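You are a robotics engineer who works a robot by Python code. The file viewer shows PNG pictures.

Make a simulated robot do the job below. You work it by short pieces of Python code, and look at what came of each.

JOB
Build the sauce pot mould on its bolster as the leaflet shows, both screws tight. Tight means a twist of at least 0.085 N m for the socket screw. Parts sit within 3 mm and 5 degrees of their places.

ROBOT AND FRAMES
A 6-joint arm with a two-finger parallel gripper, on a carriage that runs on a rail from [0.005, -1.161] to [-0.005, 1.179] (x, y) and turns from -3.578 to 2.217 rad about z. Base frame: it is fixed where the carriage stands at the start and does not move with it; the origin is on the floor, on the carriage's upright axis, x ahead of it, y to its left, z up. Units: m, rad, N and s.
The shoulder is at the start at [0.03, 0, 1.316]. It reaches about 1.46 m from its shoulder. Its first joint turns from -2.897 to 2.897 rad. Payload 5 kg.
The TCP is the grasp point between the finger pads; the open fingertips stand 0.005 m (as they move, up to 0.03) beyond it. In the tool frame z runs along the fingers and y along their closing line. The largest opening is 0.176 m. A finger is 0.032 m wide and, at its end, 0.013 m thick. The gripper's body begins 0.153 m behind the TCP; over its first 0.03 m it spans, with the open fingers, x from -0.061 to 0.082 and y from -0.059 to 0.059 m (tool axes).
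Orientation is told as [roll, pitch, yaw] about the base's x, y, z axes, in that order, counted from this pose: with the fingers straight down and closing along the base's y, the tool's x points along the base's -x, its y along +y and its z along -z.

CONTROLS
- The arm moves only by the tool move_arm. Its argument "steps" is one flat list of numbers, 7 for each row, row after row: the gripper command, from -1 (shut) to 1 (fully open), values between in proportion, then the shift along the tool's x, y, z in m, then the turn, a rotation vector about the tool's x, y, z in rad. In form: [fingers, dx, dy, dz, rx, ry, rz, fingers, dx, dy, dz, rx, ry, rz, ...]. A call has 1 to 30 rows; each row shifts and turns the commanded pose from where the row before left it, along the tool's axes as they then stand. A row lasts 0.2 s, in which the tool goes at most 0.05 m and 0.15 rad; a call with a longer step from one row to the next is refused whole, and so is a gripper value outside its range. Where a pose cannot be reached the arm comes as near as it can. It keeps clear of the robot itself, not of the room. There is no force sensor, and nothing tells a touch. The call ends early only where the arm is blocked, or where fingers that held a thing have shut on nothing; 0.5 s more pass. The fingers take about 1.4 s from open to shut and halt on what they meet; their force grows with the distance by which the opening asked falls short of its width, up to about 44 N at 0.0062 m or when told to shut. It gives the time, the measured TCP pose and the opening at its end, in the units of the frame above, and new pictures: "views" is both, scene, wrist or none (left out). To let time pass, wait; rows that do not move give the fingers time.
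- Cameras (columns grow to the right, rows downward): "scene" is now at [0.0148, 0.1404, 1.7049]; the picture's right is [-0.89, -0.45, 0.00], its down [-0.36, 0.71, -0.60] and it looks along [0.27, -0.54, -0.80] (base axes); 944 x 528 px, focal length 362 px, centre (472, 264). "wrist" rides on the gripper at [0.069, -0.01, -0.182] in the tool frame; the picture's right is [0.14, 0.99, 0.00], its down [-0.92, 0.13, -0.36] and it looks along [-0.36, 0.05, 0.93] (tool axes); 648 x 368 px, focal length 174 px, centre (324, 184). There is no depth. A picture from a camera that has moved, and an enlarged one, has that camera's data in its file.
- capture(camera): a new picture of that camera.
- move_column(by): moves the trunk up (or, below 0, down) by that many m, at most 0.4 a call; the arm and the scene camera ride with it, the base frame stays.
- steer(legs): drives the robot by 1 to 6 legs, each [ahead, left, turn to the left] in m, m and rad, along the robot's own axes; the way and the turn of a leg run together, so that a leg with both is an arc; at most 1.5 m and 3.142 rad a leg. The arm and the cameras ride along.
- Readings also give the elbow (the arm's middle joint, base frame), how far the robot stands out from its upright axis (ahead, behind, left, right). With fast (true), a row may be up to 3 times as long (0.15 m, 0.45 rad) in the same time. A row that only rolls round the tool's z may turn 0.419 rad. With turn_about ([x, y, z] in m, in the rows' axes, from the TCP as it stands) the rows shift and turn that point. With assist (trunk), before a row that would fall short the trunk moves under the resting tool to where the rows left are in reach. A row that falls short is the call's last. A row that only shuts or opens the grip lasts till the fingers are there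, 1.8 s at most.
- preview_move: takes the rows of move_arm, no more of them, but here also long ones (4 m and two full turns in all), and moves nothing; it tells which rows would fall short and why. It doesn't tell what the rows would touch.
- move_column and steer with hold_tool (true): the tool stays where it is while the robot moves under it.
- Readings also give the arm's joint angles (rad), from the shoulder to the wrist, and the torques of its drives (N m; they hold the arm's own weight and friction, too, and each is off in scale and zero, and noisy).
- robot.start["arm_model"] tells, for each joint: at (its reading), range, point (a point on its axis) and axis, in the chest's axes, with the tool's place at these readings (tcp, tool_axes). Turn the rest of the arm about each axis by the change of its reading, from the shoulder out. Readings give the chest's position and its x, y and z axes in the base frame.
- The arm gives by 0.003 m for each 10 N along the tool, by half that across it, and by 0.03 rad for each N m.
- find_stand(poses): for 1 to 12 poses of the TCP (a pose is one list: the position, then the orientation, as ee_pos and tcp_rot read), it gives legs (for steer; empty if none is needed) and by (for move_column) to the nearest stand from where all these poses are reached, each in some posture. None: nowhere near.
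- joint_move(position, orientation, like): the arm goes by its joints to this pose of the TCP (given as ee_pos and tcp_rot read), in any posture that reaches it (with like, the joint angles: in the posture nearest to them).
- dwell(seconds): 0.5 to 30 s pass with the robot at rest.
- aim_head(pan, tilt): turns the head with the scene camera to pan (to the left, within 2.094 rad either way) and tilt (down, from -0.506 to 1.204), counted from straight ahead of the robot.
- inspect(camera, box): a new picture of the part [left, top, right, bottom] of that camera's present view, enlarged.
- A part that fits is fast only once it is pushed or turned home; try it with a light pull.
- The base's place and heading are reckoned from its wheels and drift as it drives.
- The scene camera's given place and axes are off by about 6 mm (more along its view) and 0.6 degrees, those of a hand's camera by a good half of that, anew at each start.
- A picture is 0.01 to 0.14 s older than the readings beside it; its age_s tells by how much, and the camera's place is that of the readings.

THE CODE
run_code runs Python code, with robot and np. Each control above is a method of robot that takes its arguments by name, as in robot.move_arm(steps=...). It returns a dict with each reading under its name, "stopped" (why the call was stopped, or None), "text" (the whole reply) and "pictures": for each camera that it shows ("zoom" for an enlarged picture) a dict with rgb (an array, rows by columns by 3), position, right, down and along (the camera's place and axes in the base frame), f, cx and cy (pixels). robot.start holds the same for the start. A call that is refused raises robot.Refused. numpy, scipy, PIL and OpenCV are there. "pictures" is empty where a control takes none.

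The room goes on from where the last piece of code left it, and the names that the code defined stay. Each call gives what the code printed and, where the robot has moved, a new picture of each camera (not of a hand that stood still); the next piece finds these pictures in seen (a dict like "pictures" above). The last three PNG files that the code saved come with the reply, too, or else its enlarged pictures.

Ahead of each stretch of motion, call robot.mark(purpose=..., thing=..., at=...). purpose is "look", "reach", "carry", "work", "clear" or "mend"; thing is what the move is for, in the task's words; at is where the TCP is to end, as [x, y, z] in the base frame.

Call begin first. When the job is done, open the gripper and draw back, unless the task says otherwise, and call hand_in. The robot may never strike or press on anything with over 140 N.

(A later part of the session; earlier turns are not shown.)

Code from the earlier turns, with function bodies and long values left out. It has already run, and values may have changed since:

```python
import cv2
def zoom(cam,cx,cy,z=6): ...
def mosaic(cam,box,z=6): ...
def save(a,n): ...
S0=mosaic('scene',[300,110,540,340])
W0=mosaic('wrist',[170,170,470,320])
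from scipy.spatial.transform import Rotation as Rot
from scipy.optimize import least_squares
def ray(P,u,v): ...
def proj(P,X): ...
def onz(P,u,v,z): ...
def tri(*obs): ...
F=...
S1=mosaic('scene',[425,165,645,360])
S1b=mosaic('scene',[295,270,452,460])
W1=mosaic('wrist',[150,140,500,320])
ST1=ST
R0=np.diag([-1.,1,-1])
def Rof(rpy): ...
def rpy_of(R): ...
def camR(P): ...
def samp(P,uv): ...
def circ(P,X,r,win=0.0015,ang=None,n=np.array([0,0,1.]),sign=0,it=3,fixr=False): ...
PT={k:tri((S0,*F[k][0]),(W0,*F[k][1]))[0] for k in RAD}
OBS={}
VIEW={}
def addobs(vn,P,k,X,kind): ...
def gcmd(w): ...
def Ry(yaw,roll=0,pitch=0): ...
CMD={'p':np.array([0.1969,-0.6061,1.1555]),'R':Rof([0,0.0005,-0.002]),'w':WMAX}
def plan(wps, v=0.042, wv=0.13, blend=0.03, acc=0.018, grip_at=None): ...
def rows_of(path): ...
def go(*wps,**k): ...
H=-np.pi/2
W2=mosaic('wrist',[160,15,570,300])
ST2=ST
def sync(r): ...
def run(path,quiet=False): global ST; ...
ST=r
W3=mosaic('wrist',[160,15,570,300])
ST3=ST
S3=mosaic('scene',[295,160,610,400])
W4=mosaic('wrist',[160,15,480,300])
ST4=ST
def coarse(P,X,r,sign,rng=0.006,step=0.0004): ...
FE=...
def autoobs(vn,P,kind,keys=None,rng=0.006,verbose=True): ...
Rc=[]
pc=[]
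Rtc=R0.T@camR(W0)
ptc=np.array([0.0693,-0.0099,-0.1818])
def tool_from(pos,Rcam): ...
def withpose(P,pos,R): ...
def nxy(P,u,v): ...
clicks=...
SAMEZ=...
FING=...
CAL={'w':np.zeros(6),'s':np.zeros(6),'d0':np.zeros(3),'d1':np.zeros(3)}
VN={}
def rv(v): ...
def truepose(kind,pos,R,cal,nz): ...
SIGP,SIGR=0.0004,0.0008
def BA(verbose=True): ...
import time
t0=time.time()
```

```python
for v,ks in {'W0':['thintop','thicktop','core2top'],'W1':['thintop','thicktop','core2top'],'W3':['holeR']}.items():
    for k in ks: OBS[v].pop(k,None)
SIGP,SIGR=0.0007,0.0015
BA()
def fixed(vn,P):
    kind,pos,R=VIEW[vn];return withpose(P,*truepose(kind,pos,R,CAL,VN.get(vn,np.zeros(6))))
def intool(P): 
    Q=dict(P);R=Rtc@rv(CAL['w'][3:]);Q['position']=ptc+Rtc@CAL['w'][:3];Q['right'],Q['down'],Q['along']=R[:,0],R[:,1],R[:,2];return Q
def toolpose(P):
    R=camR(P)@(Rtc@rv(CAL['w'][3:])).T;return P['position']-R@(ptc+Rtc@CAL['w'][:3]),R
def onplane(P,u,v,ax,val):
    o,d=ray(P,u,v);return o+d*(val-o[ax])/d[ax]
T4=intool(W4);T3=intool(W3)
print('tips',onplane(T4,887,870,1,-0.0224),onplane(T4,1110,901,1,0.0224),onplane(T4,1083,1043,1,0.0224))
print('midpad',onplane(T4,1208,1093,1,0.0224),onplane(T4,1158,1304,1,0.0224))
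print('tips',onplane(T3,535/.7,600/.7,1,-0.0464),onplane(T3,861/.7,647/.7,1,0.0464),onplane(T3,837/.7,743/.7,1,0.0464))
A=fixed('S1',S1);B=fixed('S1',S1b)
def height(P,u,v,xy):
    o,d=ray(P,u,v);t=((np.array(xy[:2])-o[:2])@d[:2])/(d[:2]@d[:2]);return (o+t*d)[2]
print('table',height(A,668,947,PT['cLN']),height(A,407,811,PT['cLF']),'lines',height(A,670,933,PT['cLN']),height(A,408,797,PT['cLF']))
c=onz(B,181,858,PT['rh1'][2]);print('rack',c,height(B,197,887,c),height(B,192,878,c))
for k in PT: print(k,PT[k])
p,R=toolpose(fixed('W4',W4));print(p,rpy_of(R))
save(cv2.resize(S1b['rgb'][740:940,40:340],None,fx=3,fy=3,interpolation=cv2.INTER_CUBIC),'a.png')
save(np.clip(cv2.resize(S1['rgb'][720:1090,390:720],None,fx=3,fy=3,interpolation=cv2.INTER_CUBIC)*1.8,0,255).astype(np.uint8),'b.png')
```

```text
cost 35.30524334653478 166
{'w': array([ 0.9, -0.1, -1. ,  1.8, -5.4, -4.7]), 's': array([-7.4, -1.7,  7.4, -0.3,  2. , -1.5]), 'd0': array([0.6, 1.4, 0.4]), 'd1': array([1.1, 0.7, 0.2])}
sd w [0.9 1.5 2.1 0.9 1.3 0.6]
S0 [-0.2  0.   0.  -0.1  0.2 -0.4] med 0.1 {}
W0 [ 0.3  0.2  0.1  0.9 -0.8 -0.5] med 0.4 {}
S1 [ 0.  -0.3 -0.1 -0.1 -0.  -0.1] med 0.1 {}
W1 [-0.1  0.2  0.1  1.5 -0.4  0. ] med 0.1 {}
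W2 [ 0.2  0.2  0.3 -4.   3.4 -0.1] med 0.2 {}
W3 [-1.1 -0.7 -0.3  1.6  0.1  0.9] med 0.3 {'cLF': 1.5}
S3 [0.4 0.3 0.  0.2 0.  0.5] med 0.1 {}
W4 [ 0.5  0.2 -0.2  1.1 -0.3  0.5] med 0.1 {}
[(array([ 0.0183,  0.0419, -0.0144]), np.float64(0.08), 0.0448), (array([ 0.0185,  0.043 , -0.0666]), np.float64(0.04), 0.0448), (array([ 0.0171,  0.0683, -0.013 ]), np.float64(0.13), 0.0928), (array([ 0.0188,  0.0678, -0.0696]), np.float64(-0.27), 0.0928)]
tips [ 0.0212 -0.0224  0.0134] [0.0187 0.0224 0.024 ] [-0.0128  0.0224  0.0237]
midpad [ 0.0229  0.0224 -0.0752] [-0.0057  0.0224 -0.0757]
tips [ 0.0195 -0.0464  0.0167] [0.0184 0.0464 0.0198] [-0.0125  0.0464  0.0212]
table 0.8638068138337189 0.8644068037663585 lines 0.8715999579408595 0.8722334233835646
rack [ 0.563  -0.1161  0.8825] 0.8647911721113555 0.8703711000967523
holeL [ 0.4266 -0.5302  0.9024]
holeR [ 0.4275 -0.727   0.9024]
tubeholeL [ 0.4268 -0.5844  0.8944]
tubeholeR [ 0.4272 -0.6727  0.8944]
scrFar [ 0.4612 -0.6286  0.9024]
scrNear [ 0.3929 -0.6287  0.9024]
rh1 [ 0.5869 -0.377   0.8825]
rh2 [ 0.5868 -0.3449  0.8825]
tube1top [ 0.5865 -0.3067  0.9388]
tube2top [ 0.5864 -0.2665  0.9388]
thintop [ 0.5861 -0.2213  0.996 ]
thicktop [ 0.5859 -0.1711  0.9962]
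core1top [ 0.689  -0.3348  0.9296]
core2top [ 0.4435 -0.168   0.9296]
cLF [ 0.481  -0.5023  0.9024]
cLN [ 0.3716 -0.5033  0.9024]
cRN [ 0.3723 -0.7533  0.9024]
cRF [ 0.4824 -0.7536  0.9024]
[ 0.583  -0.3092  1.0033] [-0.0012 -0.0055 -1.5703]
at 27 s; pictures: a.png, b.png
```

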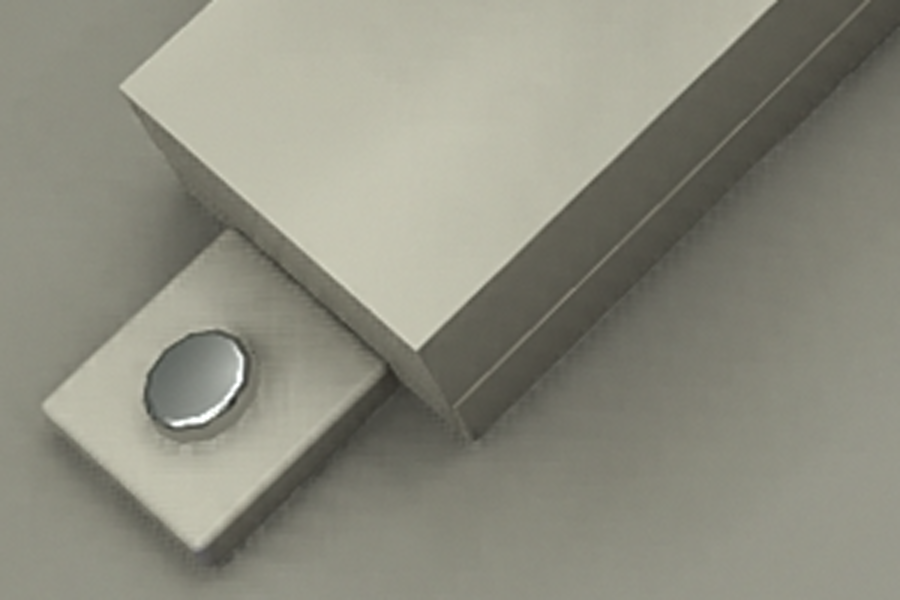

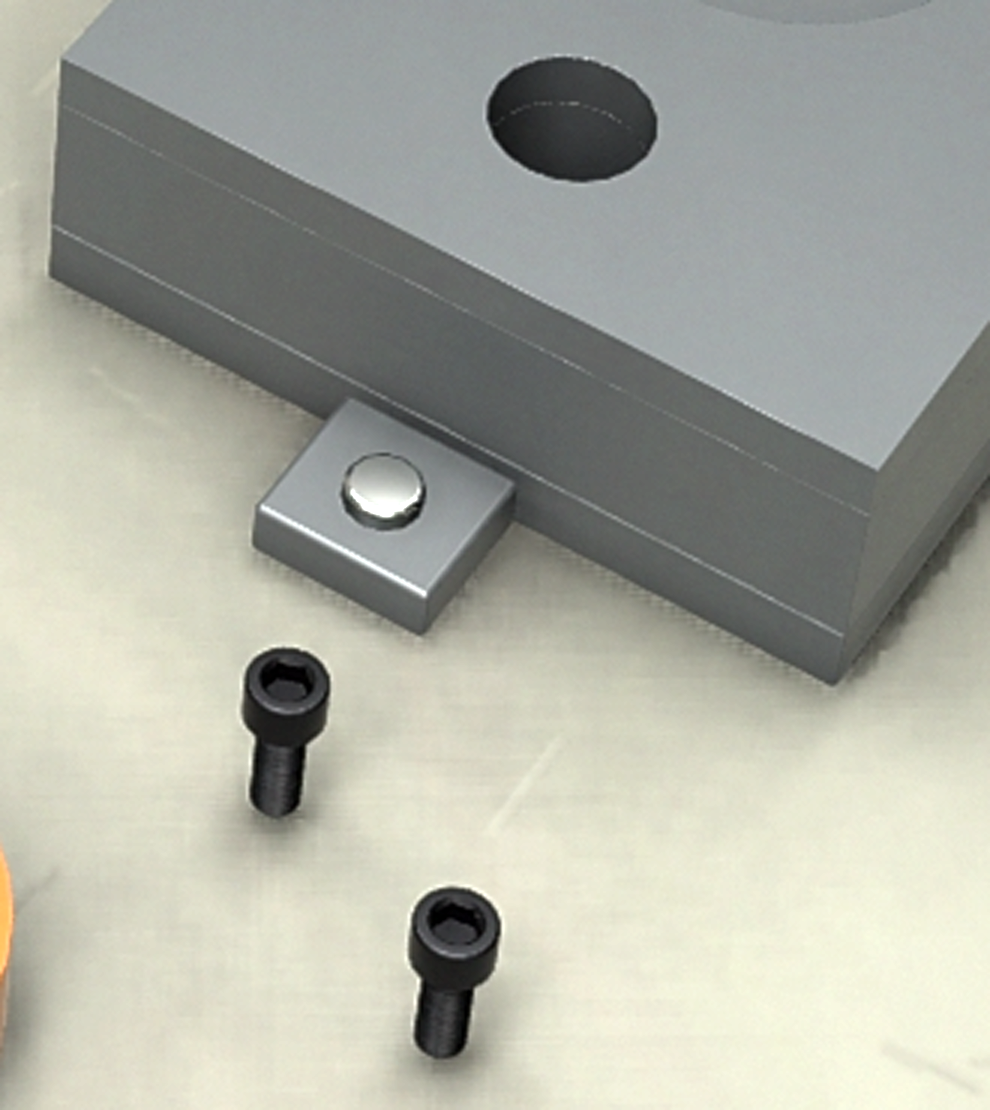

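```python
def vsync(P):
    CMD['p'],CMD['R']=toolpose(P)
def grip(w,quiet=False):
    return run([(CMD['p'].copy(),CMD['R'].copy(),w)],quiet)
NV=[4]
def guess(P,kind):
    return withpose(P,*truepose(kind,np.array(P['position']),camR(P),CAL,np.zeros(6)))
def pnp(vn):
    kind,pos,R=VIEW[vn];kk=list(OBS[vn]);X=np.array([PT[k] for k in kk]);O=np.array([OBS[vn][k] for k in kk])
    def err(nz):
        p,Q=truepose(kind,pos,R,CAL,nz);c=(X-p)@Q;return (c[:,:2]/c[:,2:]-O)*(1047 if kind[0]=='w' else 2172)
    def res(nz):
        e=err(nz).ravel()/0.5;return np.r_[np.sign(e)*np.sqrt(4*np.log1p(e*e/4)),nz[:3]/SIGP,nz[3:]/SIGR]
    x=least_squares(lambda nz:np.r_[err(nz).ravel()/2,nz[:3]/SIGP,nz[3:]/SIGR],np.zeros(6),x_scale=1e-3,loss='soft_l1').x
    x=least_squares(res,x,x_scale=1e-3).x;VN[vn]=x
    e=np.linalg.norm(err(x),axis=1)
    for k,a in zip(kk,e):
        if a>3.5: OBS[vn].pop(k)
    return {k:round(float(a),1) for k,a in zip(kk,e)}
GONE=set()
def look(box=[170,15,480,290],keys=None,verbose=True):
    NV[0]+=1;vn='W%d'%NV[0]
    P=guess(mosaic('wrist',box),'w2')
    autoobs(vn,P,'w2',keys=[k for k in (keys or FE) if k not in GONE],rng=0.004,verbose=False)
    e=None
    if vn in VIEW:
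        e=pnp(vn);P=fixed(vn,P)
    P['vn']=vn;P['st']=ST
    p,R=toolpose(P)
    if verbose: print(vn,e,'\n nz',(VN.get(vn,np.zeros(6))*1000).round(1),'tool',p,rpy_of(R),'vs cmd mm',((p-CMD['p'])*1000).round(1),'mrad',(Rot.from_matrix(R@CMD['R'].T).as_rotvec()*1000).round(1))
    return P
S3f=fixed('S3',S3)
def slook(X,z=6):
    base=robot.capture(camera='scene')['pictures']['scene'];u,v=proj(base,X)
    P=zoom('scene',u,v,z);return withpose(P,S3f['position'],camR(S3f))
def crop(P,X,w=500,h=400,s=2,gain=1.0,img=None):
    u,v=proj(P,X);M=np.array([[s,0,w*s/2-s*u+0.5*s-0.5],[0,s,h*s/2-s*v+0.5*s-0.5]])
    Q={k:P[k] for k in ['position','right','down','along']};Q['f']=P['f']*s;Q['cx']=(P['cx']-u)*s+w*s/2;Q['cy']=(P['cy']-v)*s+h*s/2
    Q['rgb']=np.clip(cv2.warpAffine(P['rgb'],M,(int(w*s),int(h*s)),flags=cv2.INTER_CUBIC)*float(gain),0,255).astype(np.uint8);return Q
def dcirc(Q,X,r,col=(255,0,0),n=np.array([0,0,1.]),N=40):
    e1=np.cross([0,1.,0],n);e1/=np.linalg.norm(e1);e2=np.cross(n,e1);th=np.linspace(0,2*np.pi,N,endpoint=False)
    for u,v in proj(Q,np.array(X)+r*(np.cos(th)[:,None]*e1+np.sin(th)[:,None]*e2)): cv2.circle(Q['rgb'],(int(u),int(v)),1,col,-1)
vsync(fixed('W4',W4))
t1=PT['tube1top'].copy()
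robot.mark(purpose='reach',thing='first brass tube',at=[t1[0],t1[1],0.944])
go(([t1[0],t1[1],0.98],Ry(H),0.035),([t1[0],t1[1],0.944],None,0.03))
W5=look()
Q=crop(W5,t1,600,500,1.6);dcirc(Q,t1,0.00375);p,R=toolpose(W5);dcirc(Q,p+R@[0,0,p[2]-t1[2]],0.00375,(0,255,0));save(Q['rgb'],'a.png')
print('tube in tool',R.T@(t1-p))
```

```text
t 28.2 pos [0.5869, -0.3049, 0.9468] err mm [0.4 1.8 2.8] rot [0.001, 0.003, -1.569] w 0.0297 q7 1.251 tq [0.74, -47.33, 0.07, -13.14, -0.01, 0.08, 0.29]
W5 {'rh1': 0.1, 'rh2': 0.1, 'tube1top': 0.1, 'tube2top': 0.1, 'thintop': 0.1, 'core1top': 0.2} 
 nz [ 0.3 -0.4 -0.   0.2 -0.8  1. ] tool [ 0.5878 -0.3055  0.9454] [ 0.0031  0.0034 -1.5695] vs cmd mm [1.3 1.3 1.4] mrad [ 3.4 -3.   1.3]
tube in tool [-0.0013 -0.0013  0.0066]
at 28 s; pictures: scene, wrist, a.png
```

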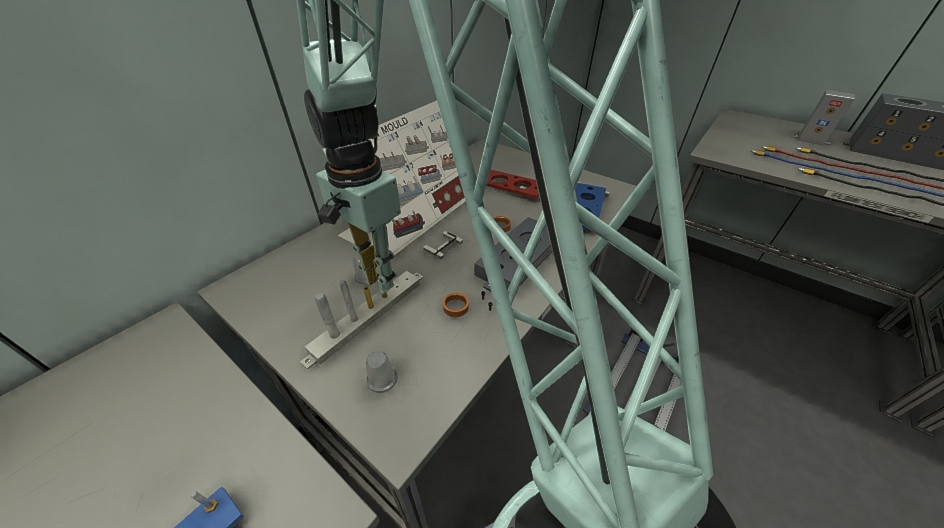

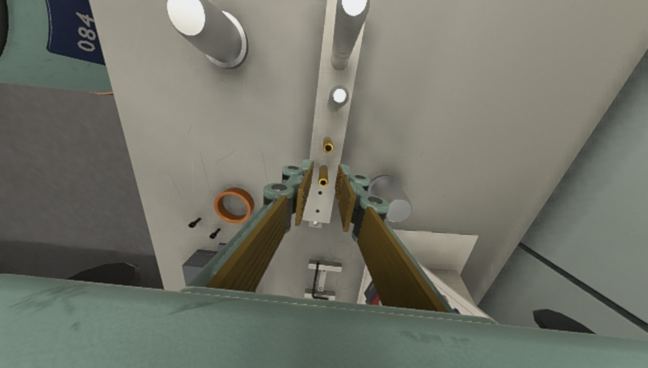

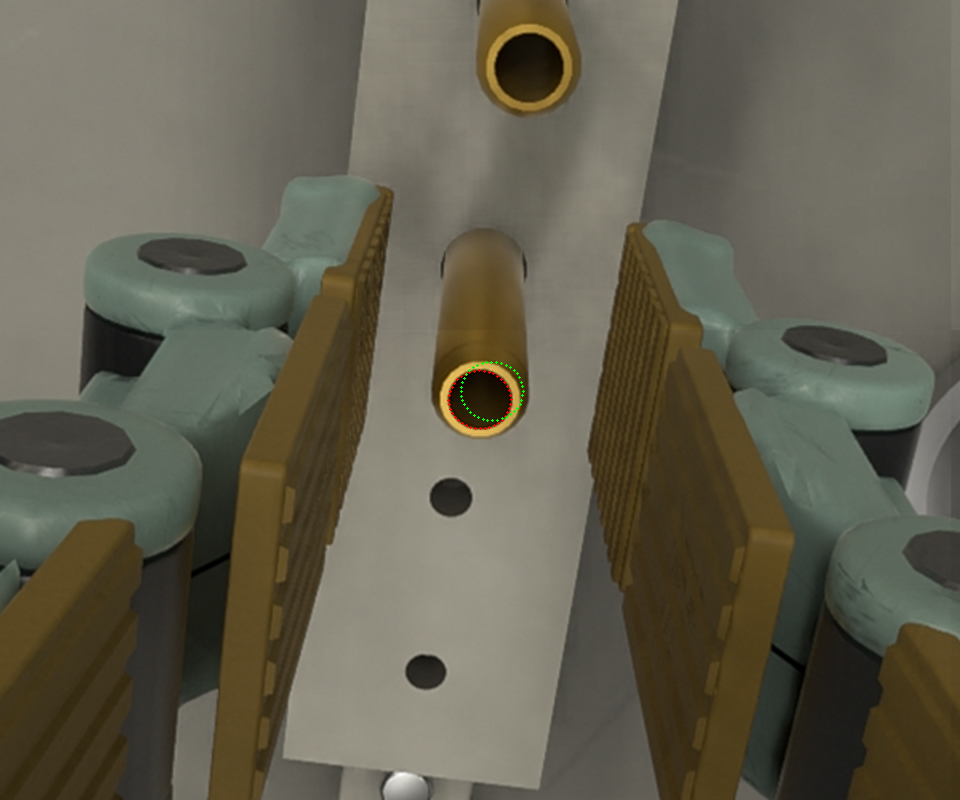

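```python
vsync(W5)
tgt=np.array([t1[0],t1[1],0.944])
run([(tgt,Ry(H),0.02),(tgt,Ry(H),0.0)])
GONE.add('tube1top')
W6=look()
p,R=toolpose(W6)
X,r_,e=circ(W6,t1,0.00375,sign=1,win=0.002);print(X-t1,r_,e,'in tool',R.T@(X-p))
Q=crop(W6,t1,600,500,1.6);dcirc(Q,t1,0.00375);save(Q['rgb'],'a.png')
```

```text
t 29.1 pos [0.584, -0.306, 0.9457] err mm [-2.5  0.7  1.7] rot [0.003, 0.003, -1.569] w 0.012 q7 1.246 tq [1.02, -47.01, 1.13, -12.47, -0.12, 0.06, 0.29]
W6 {'holeL': 22.7, 'rh1': 0.4, 'rh2': 0.5, 'tube2top': 0.2, 'thintop': 0.4, 'core1top': 0.3} 
 nz [-0.2 -0.3 -0.5  0.5 -2.3  2.2] tool [ 0.5859 -0.3067  0.9446] [ 0.0041  0.0038 -1.5687] vs cmd mm [-0.7 -0.   0.6] mrad [ 3.8 -4.1  2.1]
[-0.0012  0.      0.    ] 0.0038159895151951783 0.02464504021564181 in tool [-0.     -0.0006  0.0058]
at 29 s; pictures: scene, wrist, a.png
```

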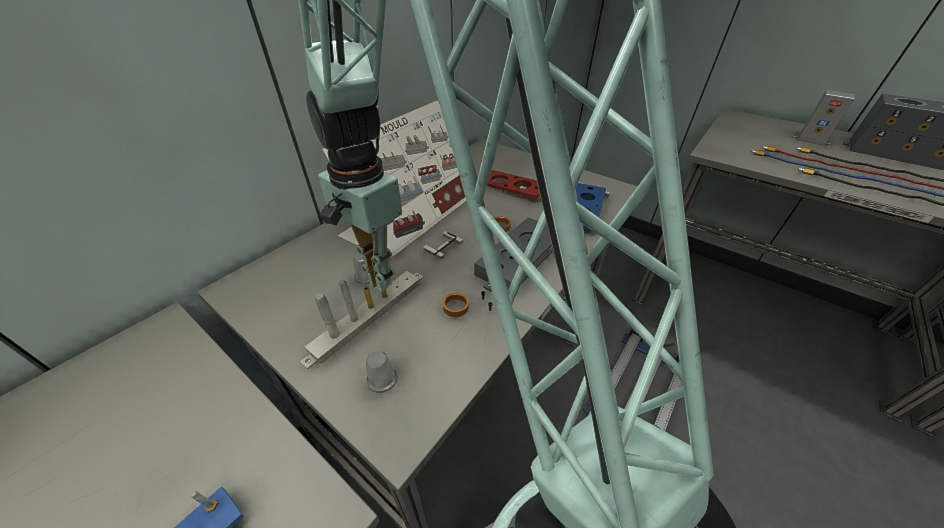

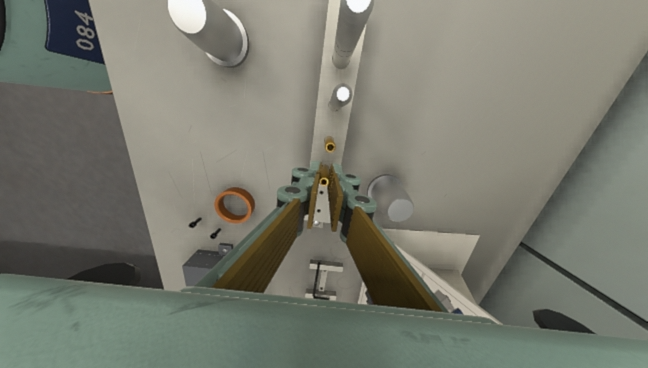

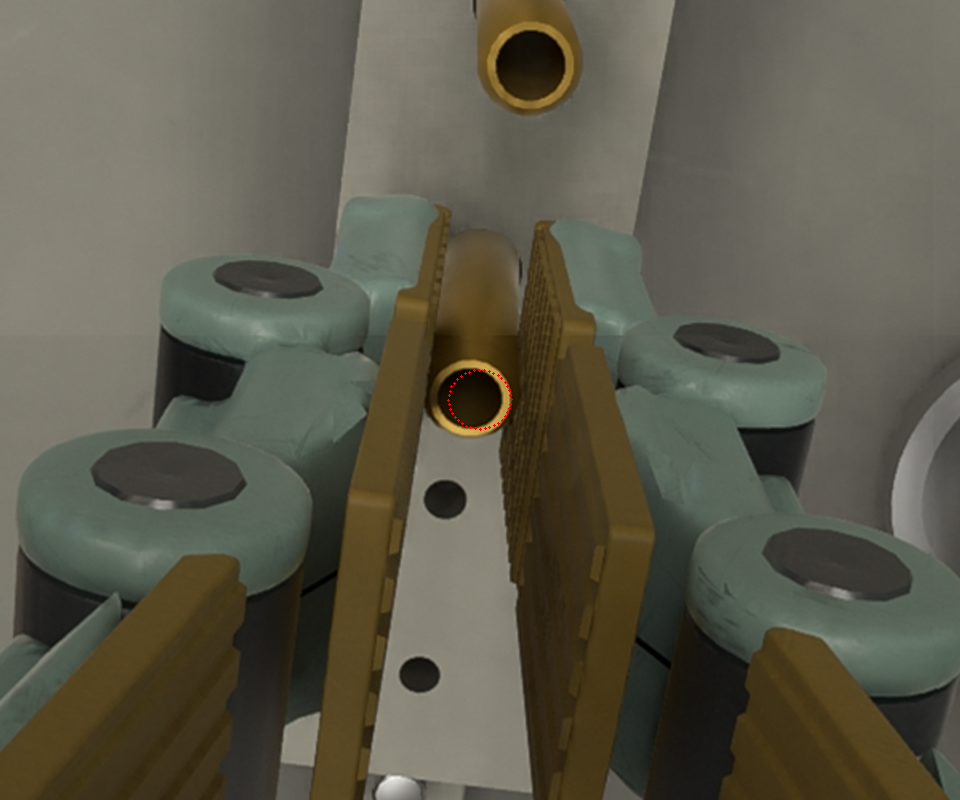

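```python
hR=PT['tubeholeR'].copy()
robot.mark(purpose='carry',thing='first brass tube',at=[hR[0],hR[1],0.946])
c=CMD['p'].copy()
go(([c[0],c[1],1.005],None,None),([hR[0]+0.0006,hR[1],1.005],None,None),([hR[0]+0.0006,hR[1],0.977],None,None))
W7=look(box=[200,15,520,290])
p,R=toolpose(W7)
Q=crop(W7,hR,900,1000,1.0);dcirc(Q,hR,0.006);save(Q['rgb'],'a.png')
S=slook(hR+[0,0,0.03]);Q=crop(S,hR+[0,0,0.02],330,300,3,1.3);dcirc(Q,hR,0.006);save(Q['rgb'],'b.png');QS=Q
```

```text
t 32.4 pos [0.4261, -0.6721, 0.9779] err mm [-1.7  0.6  0.9] rot [-0.004, -0.001, -1.572] w 0.012 q7 0.634 tq [-1.59, -52.47, 0.37, -17.12, -0.03, 0.15, 0.41]
W7 {'holeL': 0.1, 'holeR': 0.7, 'tubeholeL': 0.3, 'tubeholeR': 0.2, 'scrFar': 0.7, 'scrNear': 0.2} 
 nz [-0.4 -0.9 -0.9 -1.   0.9 -0.2] tool [ 0.4266 -0.6746  0.9781] [-0.003  -0.0029 -1.5718] vs cmd mm [-1.2 -1.9  1.1] mrad [-2.9  3.  -1. ]
at 32 s; pictures: scene, wrist, a.png, b.png
```

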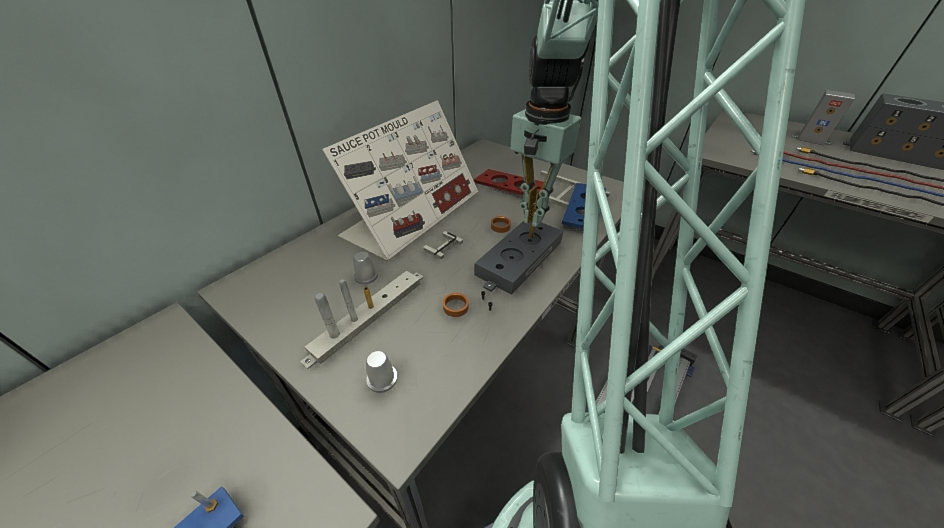

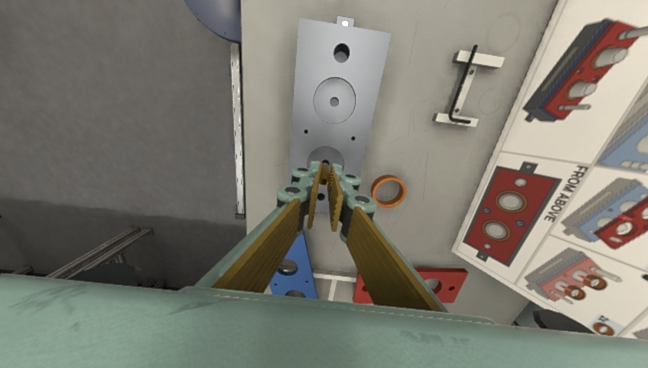

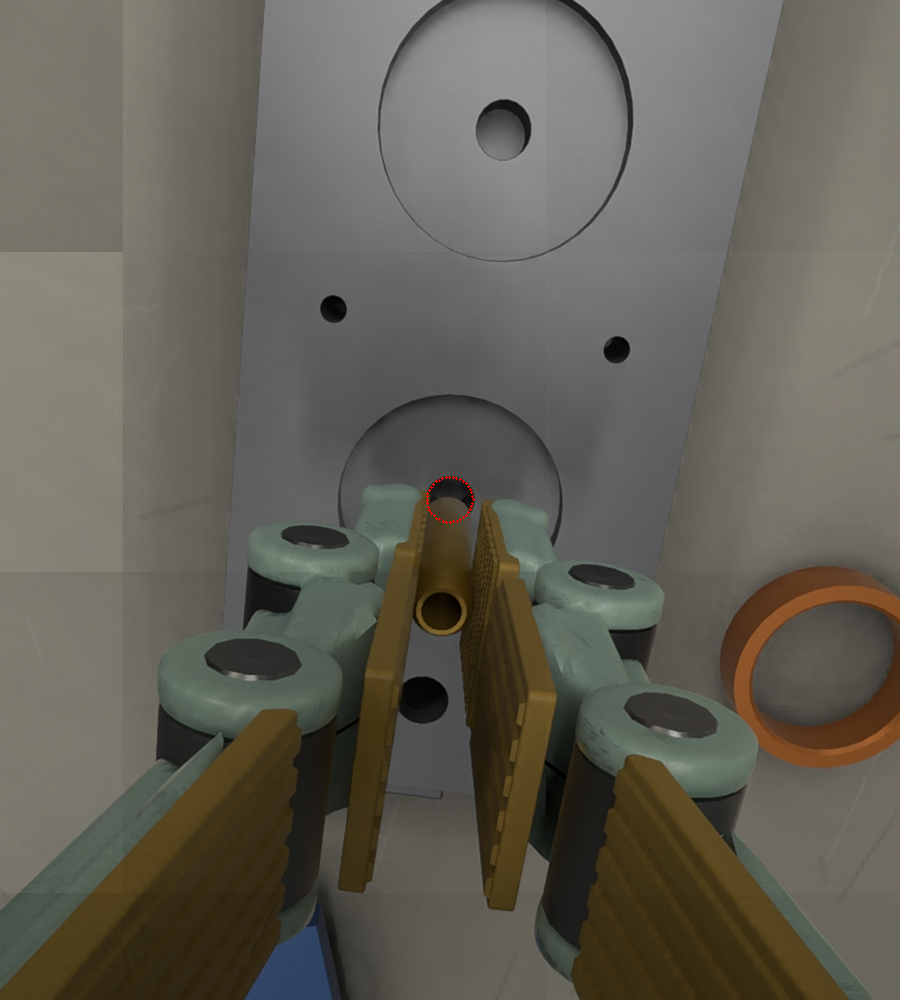

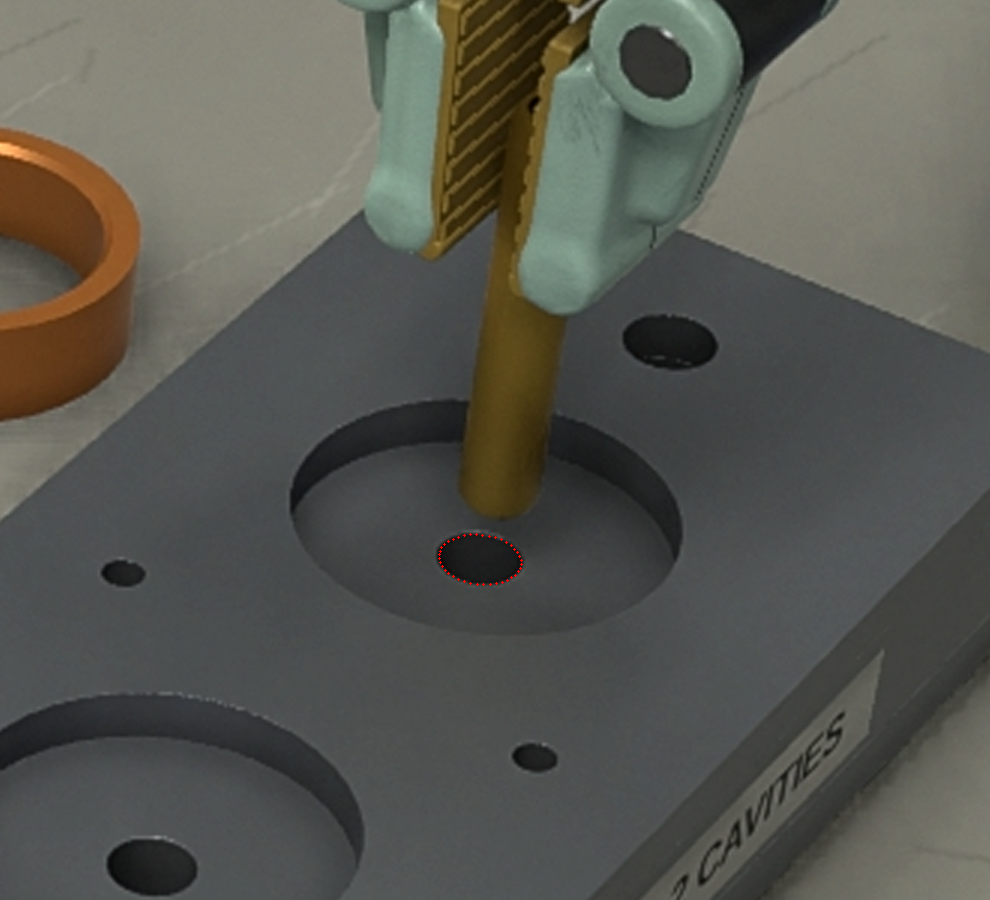

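```python
OBS['W7'].pop('tubeholeR',None)
# finger caps in W5 / W6 crops
Q5=crop(W5,t1,600,500,1.6);Q6=crop(W6,t1,600,500,1.6)
FING[:]=FING[:2]+[(nxy(Q5,191,257),nxy(Q5,834,346),0.0297,'d')]
BA()
W7=fixed('W7',W7);S3f=fixed('S3',S3);hR=PT['tubeholeR'].copy()
p,R=toolpose(W7)
T=intool(W7);X,r_,e=circ(T,[0,-0.0006,0.0058],0.00375,sign=1);print('tube top in tool',X,r_,e)
top=p+R@X;bot=p+R@(X+[0,0,0.0684]);print(top,bot,'hole',hR)
def dcyl(Q,a,b,r,col=(0,255,0)):
    a=np.array(a);b=np.array(b);n=np.cross(b-a,a-Q['position']);n/=np.linalg.norm(n)
    for s in(-1,1):
        for u,v in proj(Q,a+np.linspace(0,1,30)[:,None]*(b-a)+s*r*n): cv2.circle(Q['rgb'],(int(u),int(v)),1,col,-1)
Q=crop(W7,hR+[0,-0.01,0],200,240,4,1.8);dcirc(Q,hR,0.006);dcirc(Q,bot,0.005,(0,255,0));dcyl(Q,top,bot,0.006)
S=slook(hR+[0,0,0.03]);Q2=crop(S,hR+[0,0,0.025],160,192,5,1.8);dcirc(Q2,hR,0.006);dcirc(Q2,bot,0.005,(0,255,0));dcyl(Q2,top,bot,0.006)
save(np.hstack([Q['rgb'],Q2['rgb']]),'a.png')
```

```text
cost 37.810332943572554 197
{'w': array([ 0.7,  1. , -1. ,  2.1, -5.3, -5.5]), 's': array([-7.2, -3. ,  9.2, -0.4,  2. , -2.3]), 'd0': array([0.9, 1.3, 0.2]), 'd1': array([1.1, 1. , 0.1])}
sd w [0.8 1.2 2.  0.8 1.2 0.9]
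S0 [-0.1 -0.1 -0.  -0.2  0.2 -0.3] med 0.1 {}
W0 [ 0.2  0.2  0.1  1.  -0.6 -0.5] med 0.3 {}
S1 [-0.1 -0.3 -0.1 -0.1  0.1 -0.1] med 0.1 {}
W1 [ 0.   0.2  0.1  1.3 -0.5 -0.2] med 0.1 {}
W2 [ 0.2  0.2  0.5 -4.2  3.7 -0.3] med 0.3 {}
W3 [-1.1 -0.5 -0.2  1.5  0.4  0.7] med 0.2 {'cLF': 1.5}
S3 [ 0.4  0.4  0.   0.3 -0.   0.4] med 0.1 {}
W4 [ 0.6  0.4 -0.1  0.7  0.2  0. ] med 0.1 {}
W5 [ 0.3 -0.2  0.3 -0.2 -0.2  0.4] med 0.1 {}
W6 [-0.2 -0.1 -0.2  0.3 -2.   1.4] med 0.2 {}
W7 [-0.2 -0.3 -0.5 -0.   0.4 -0.3] med 0.1 {}
[(array([ 0.0166,  0.0424, -0.0128]), np.float64(0.01), 0.0448), (array([ 0.0168,  0.0435, -0.0658]), np.float64(-0.04), 0.0448), (array([ 0.0161,  0.0347, -0.012 ]), np.float64(-0.09), 0.0297)]
tube top in tool [-0.0013 -0.0006  0.0058] 0.003884139492986636 0.021321629566591713
[ 0.4264 -0.6749  0.9727] [ 0.4262 -0.675   0.9043] hole [ 0.4275 -0.6726  0.896 ]
at 32 s; pictures: a.png
```

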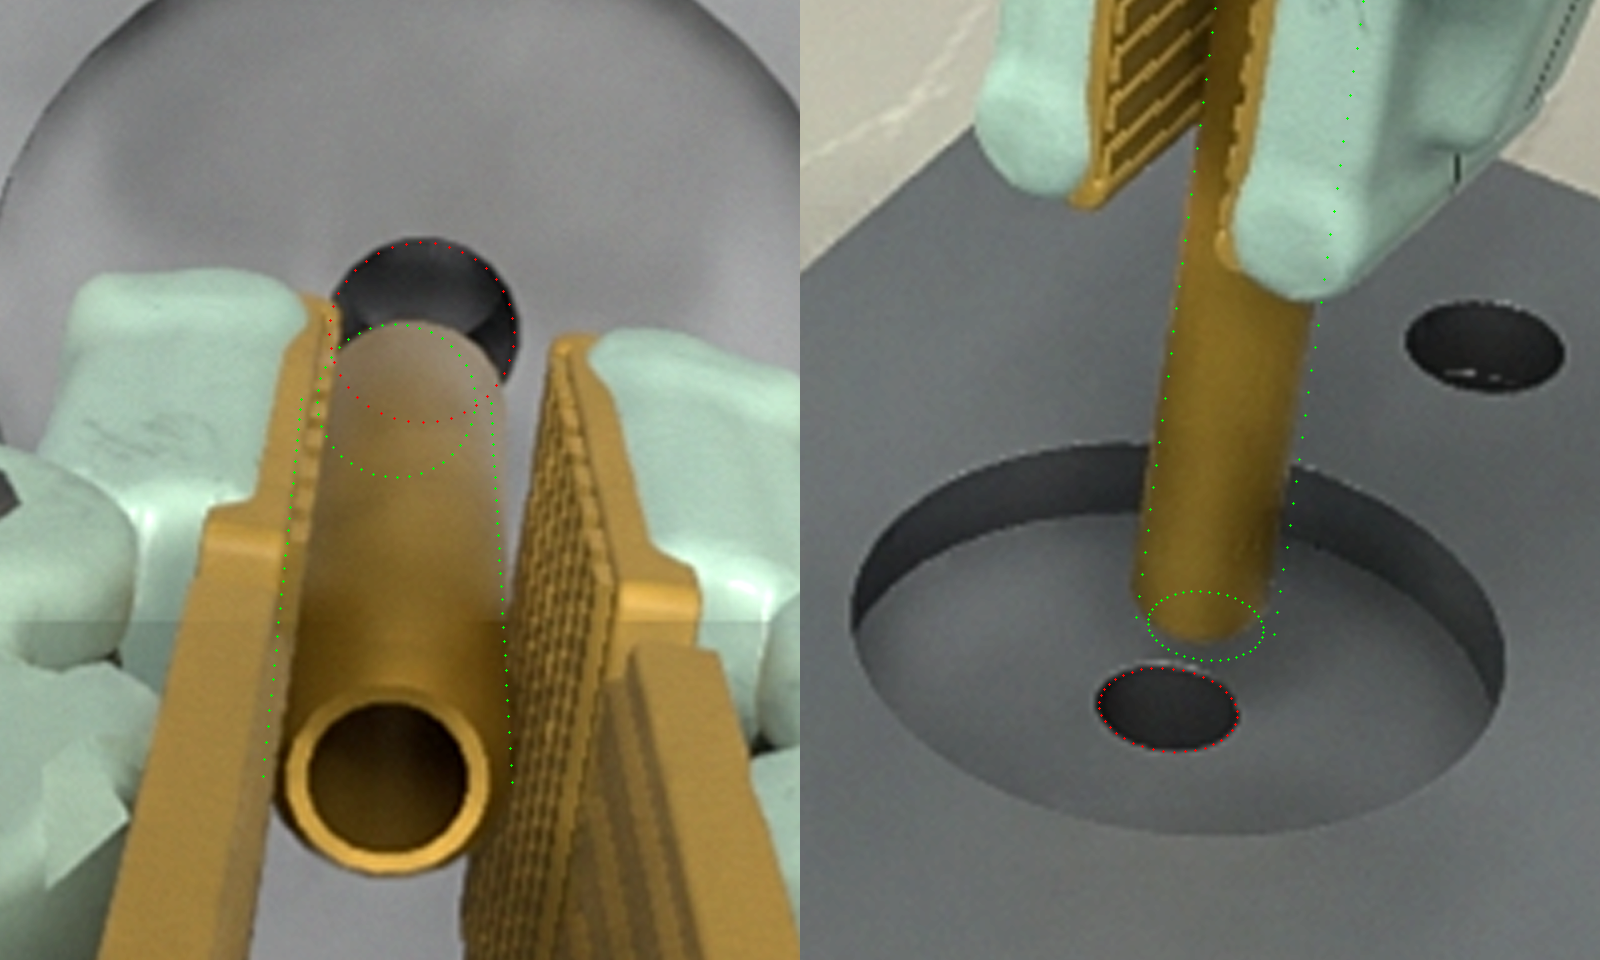

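```python
def rel(d=(0,0,0),rot=(0,0,0),about=None,base=None):
    p,R=(CMD['p'],CMD['R']) if base is None else base[:2]
    N=rv(rot);a=p if about is None else np.array(about)
    return (a+N@(p-a)+np.array(d),N@R,None)
tb=R.T@(np.array([0.4271,-0.6741,0.9063])-p);tt=R.T@(np.array([0.4264,-0.6743,0.9745])-p)
go(rel((0.0004,0.0018,-0.0085),(0,0.009,0),about=CMD['p']+[0,0,-0.072]))
def showtube(h,tt,tb,rb=0.00475,rc=0.006,rh=0.006,keys=['holeL','holeR','tubeholeL','scrFar','scrNear']):
    W=look(box=[270,15,378,240],keys=keys);p,R=toolpose(W);top=p+R@tt;bot=p+R@tb;print('bot-hole mm',((bot-h)*1000).round(1),'top',((top-h)*1000).round(1))
    Q=crop(W,h+[0,-0.01,0],200,240,3,1.8);dcirc(Q,h,rh);dcirc(Q,bot,rb,(0,255,0));dcyl(Q,top,bot,rc)
    S=slook(h+[0,0,0.03]);Q2=crop(S,h+[0,0,0.025],200,240,3,1.8);dcirc(Q2,h,rh);dcirc(Q2,bot,rb,(0,255,0));dcyl(Q2,top,bot,rc)
    save(np.hstack([Q['rgb'],Q2['rgb']]),'a.png');return W
W8=showtube(hR,tt,tb)
```

```text
t 33.1 pos [0.4269, -0.67, 0.9691] err mm [-1.9  0.9  0.6] rot [-0.014, -0.002, -1.572] w 0.012 q7 0.651 tq [-0.66, -53.5, 0.6, -16.98, -0.01, -0.11, 0.09]
W8 {'holeL': 0.3, 'holeR': 0.3, 'tubeholeL': 0.2, 'scrFar': 0.2, 'scrNear': 0.1} 
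 nz [ 0.5  0.3  0.   0.5 -0.9  2.2] tool [ 0.4283 -0.6712  0.969 ] [-0.0119 -0.0016 -1.5719] vs cmd mm [-0.5 -0.3  0.5] mrad [-1.6  2.9 -1.1]
bot-hole mm [0.2 0.9 0.9] top [ 0.1  0.7 69.1]
at 33 s; pictures: scene, wrist, a.png
```

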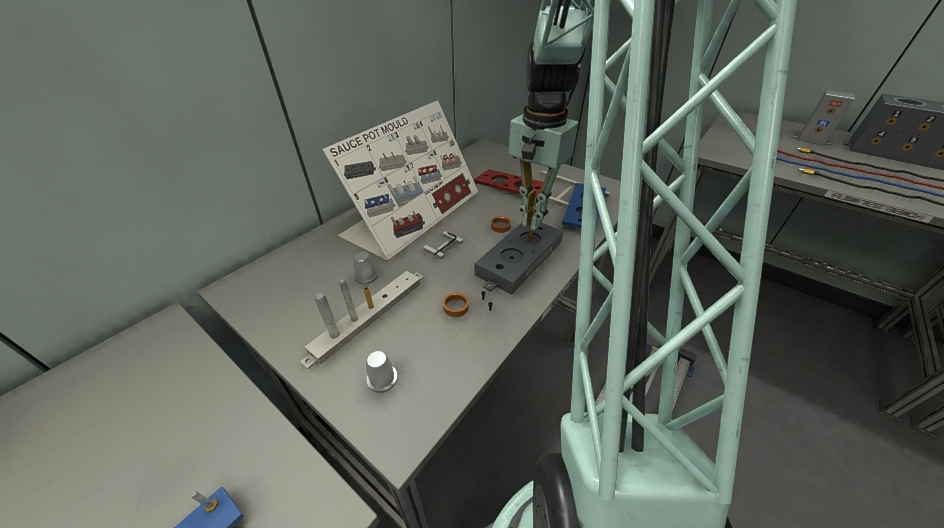

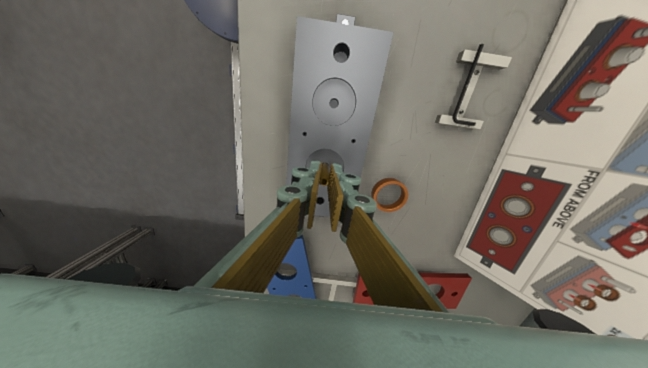

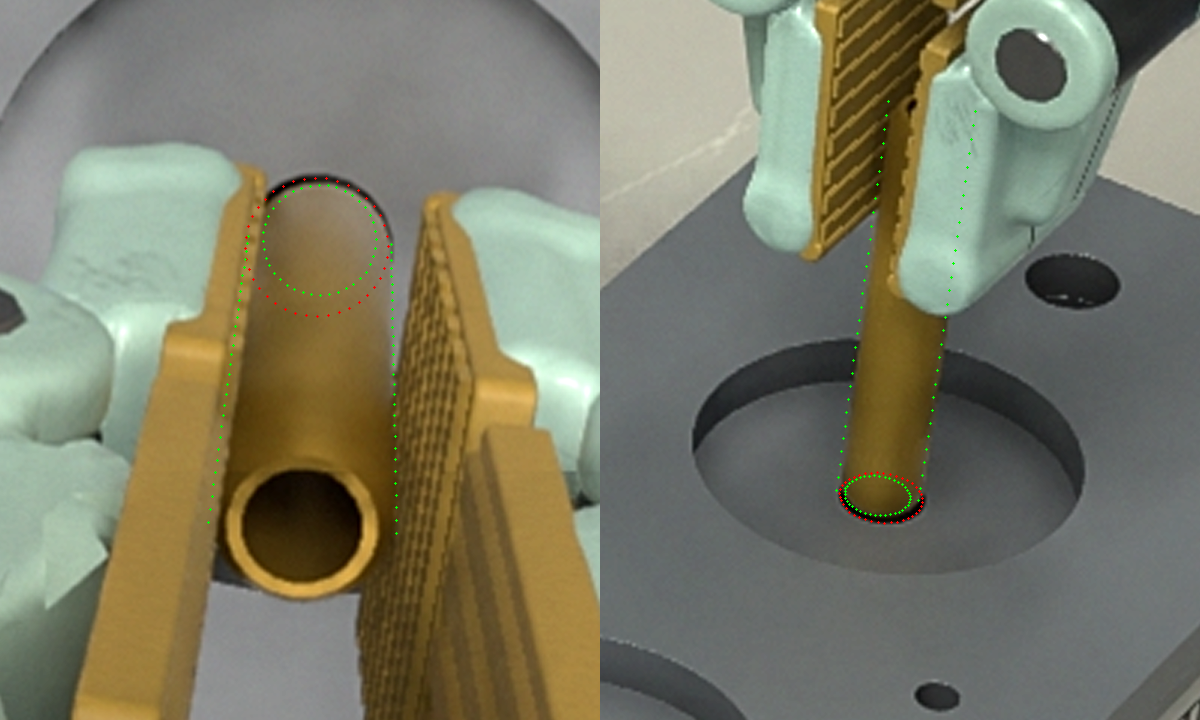

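```python
go(rel((-0.0001,-0.0005,-0.003)),rel((-0.0001,-0.0005,-0.025)),v=0.007,acc=0.004)
W9=showtube(hR,tt,tb)
T=intool(W9);X,r_,e=circ(T,[0,-0.0006,0.0058],0.00375,sign=1,win=0.003);print('tube top in tool',X,r_,e)
```

```text
t 34.3 pos [0.4274, -0.6709, 0.9475] err mm [-1.3  0.5  4. ] rot [-0.004, 0.001, -1.573] w 0.012 q7 0.637 tq [1.57, -47.84, 0.7, -11.95, -0.93, 0.26, 0.09]
W9 {'holeL': 0.3, 'holeR': 0.3, 'tubeholeL': 0.3, 'scrFar': 0.1, 'scrNear': 0.2} 
 nz [ 0.9  0.4  0.2  0.1 -1.6  1.7] tool [ 0.4274 -0.6718  0.9466] [-0.0037  0.0001 -1.5717] vs cmd mm [-1.4 -0.4  3.1] mrad [ 0.1 -5.3 -0.9]
bot-hole mm [ -0.2   0.4 -21.5] top [-0.8  0.1 46.7]
tube top in tool [-0.0013 -0.0006  0.0058] 0.0038947513832244328 0.03489346718060213
at 34 s; pictures: scene, wrist, a.png
```

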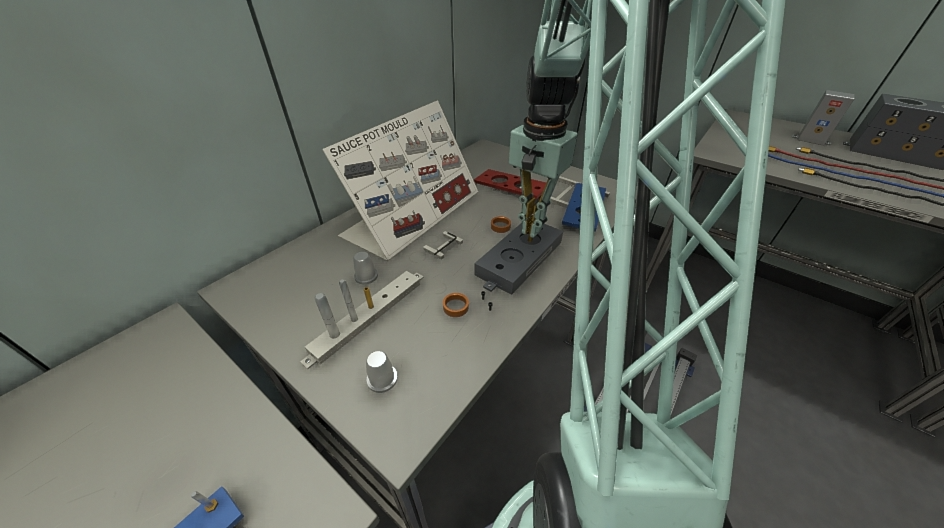

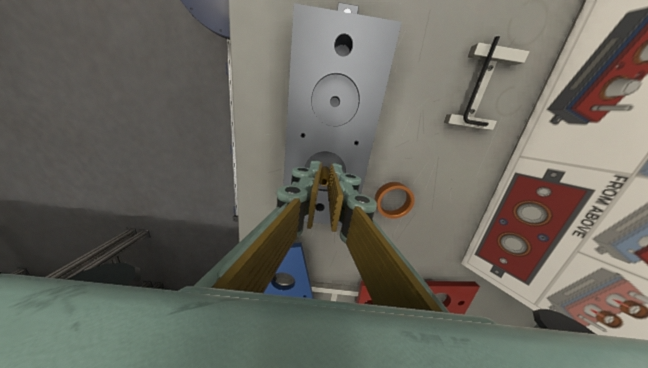

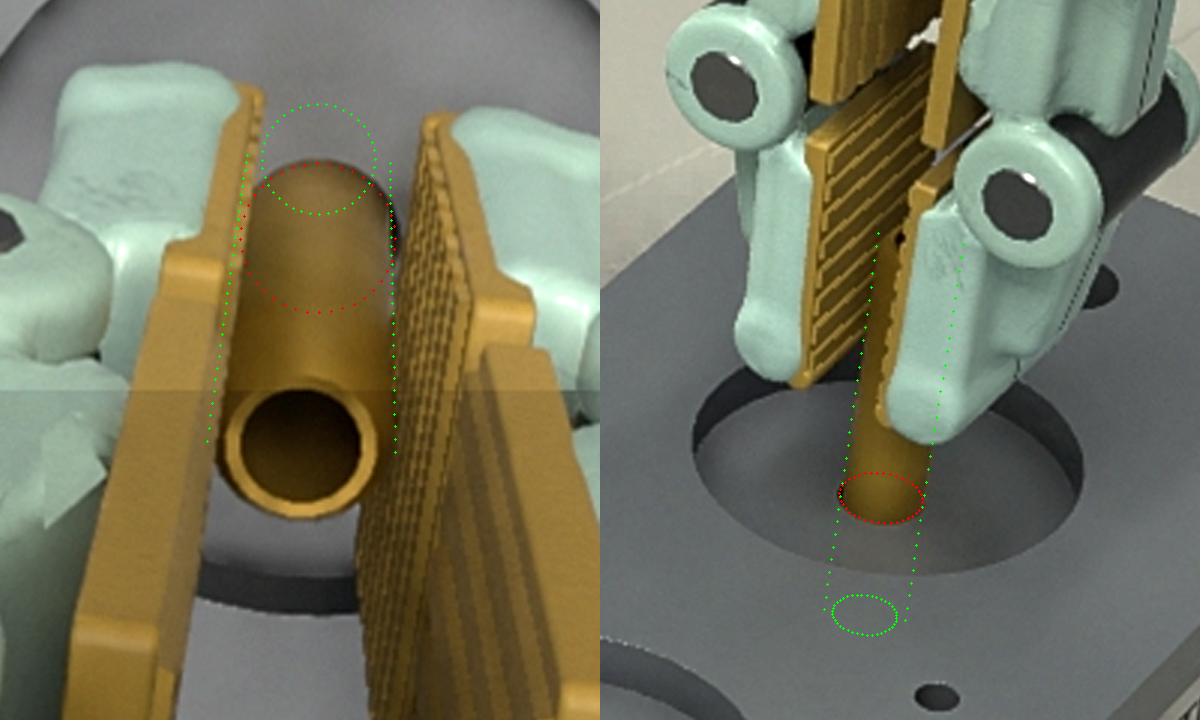

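```python
robot.mark(purpose='work',thing='first brass tube',at=[hR[0],hR[1],0.946])
go(rel((0,0,-0.0045)),v=0.003,acc=0.003)
W=showtube(hR,tt,tb)
T=intool(W);X,r_,e=circ(T,[0,-0.0006,0.0058],0.00375,sign=1,win=0.003);print('tube top in tool',X,r_,e)
go(rel((0,0,0.0095)),v=0.004,acc=0.004)
W=showtube(hR,tt,tb)
T=intool(W);X,r_,e=circ(T,[0,-0.0006,0.0058],0.00375,sign=1,win=0.003);print('tube top in tool',X,r_,e)
```

```text
t 34.9 pos [0.4275, -0.6712, 0.9474] err mm [-1.2  0.2  8.4] rot [-0.006, 0.002, -1.571] w 0.012 q7 0.639 tq [2.87, -41.26, 0.38, -10.41, -1.12, 0.44, 0.2]
W10 {'holeL': 0.2, 'holeR': 0.3, 'tubeholeL': 0.2, 'scrFar': 0.2, 'scrNear': 0.1} 
 nz [ 0.9  0.1  0.3  0.5 -1.6  1.6] tool [ 0.4275 -0.6721  0.9466] [-0.0039  0.0001 -1.5719] vs cmd mm [-1.2 -0.7  7.6] mrad [ 0.1 -5.1 -1.1]
bot-hole mm [ -0.1   0.2 -21.6] top [-0.7 -0.2 46.6]
tube top in tool [-0.0014 -0.0006  0.0058] 0.003894280688180702 0.028137206983322498
t 35.8 pos [0.4268, -0.6704, 0.947] err mm [-1.9  1.  -1.5] rot [-0.005, 0.0, -1.574] w 0.012 q7 0.635 tq [2.23, -54.96, 1.58, -14.11, -0.87, 0.63, 0.03]
W11 {'holeL': 0.2, 'holeR': 0.2, 'tubeholeL': 0.2, 'scrFar': 0.1, 'scrNear': 0.2} 
 nz [-0.   0.  -0.2 -0.3  0.   0.7] tool [ 0.4274 -0.6719  0.9475] [-0.0035  0.0006 -1.5714] vs cmd mm [-1.3 -0.5 -1. ] mrad [ 0.6 -5.5 -0.6]
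bot-hole mm [ -0.1   0.4 -20.7] top [-0.8 -0.  47.5]
tube top in tool [-0.0014 -0.0006  0.0058] 0.0038880322512131293 0.014592966049341797
at 36 s; pictures: scene, wrist, a.png
```

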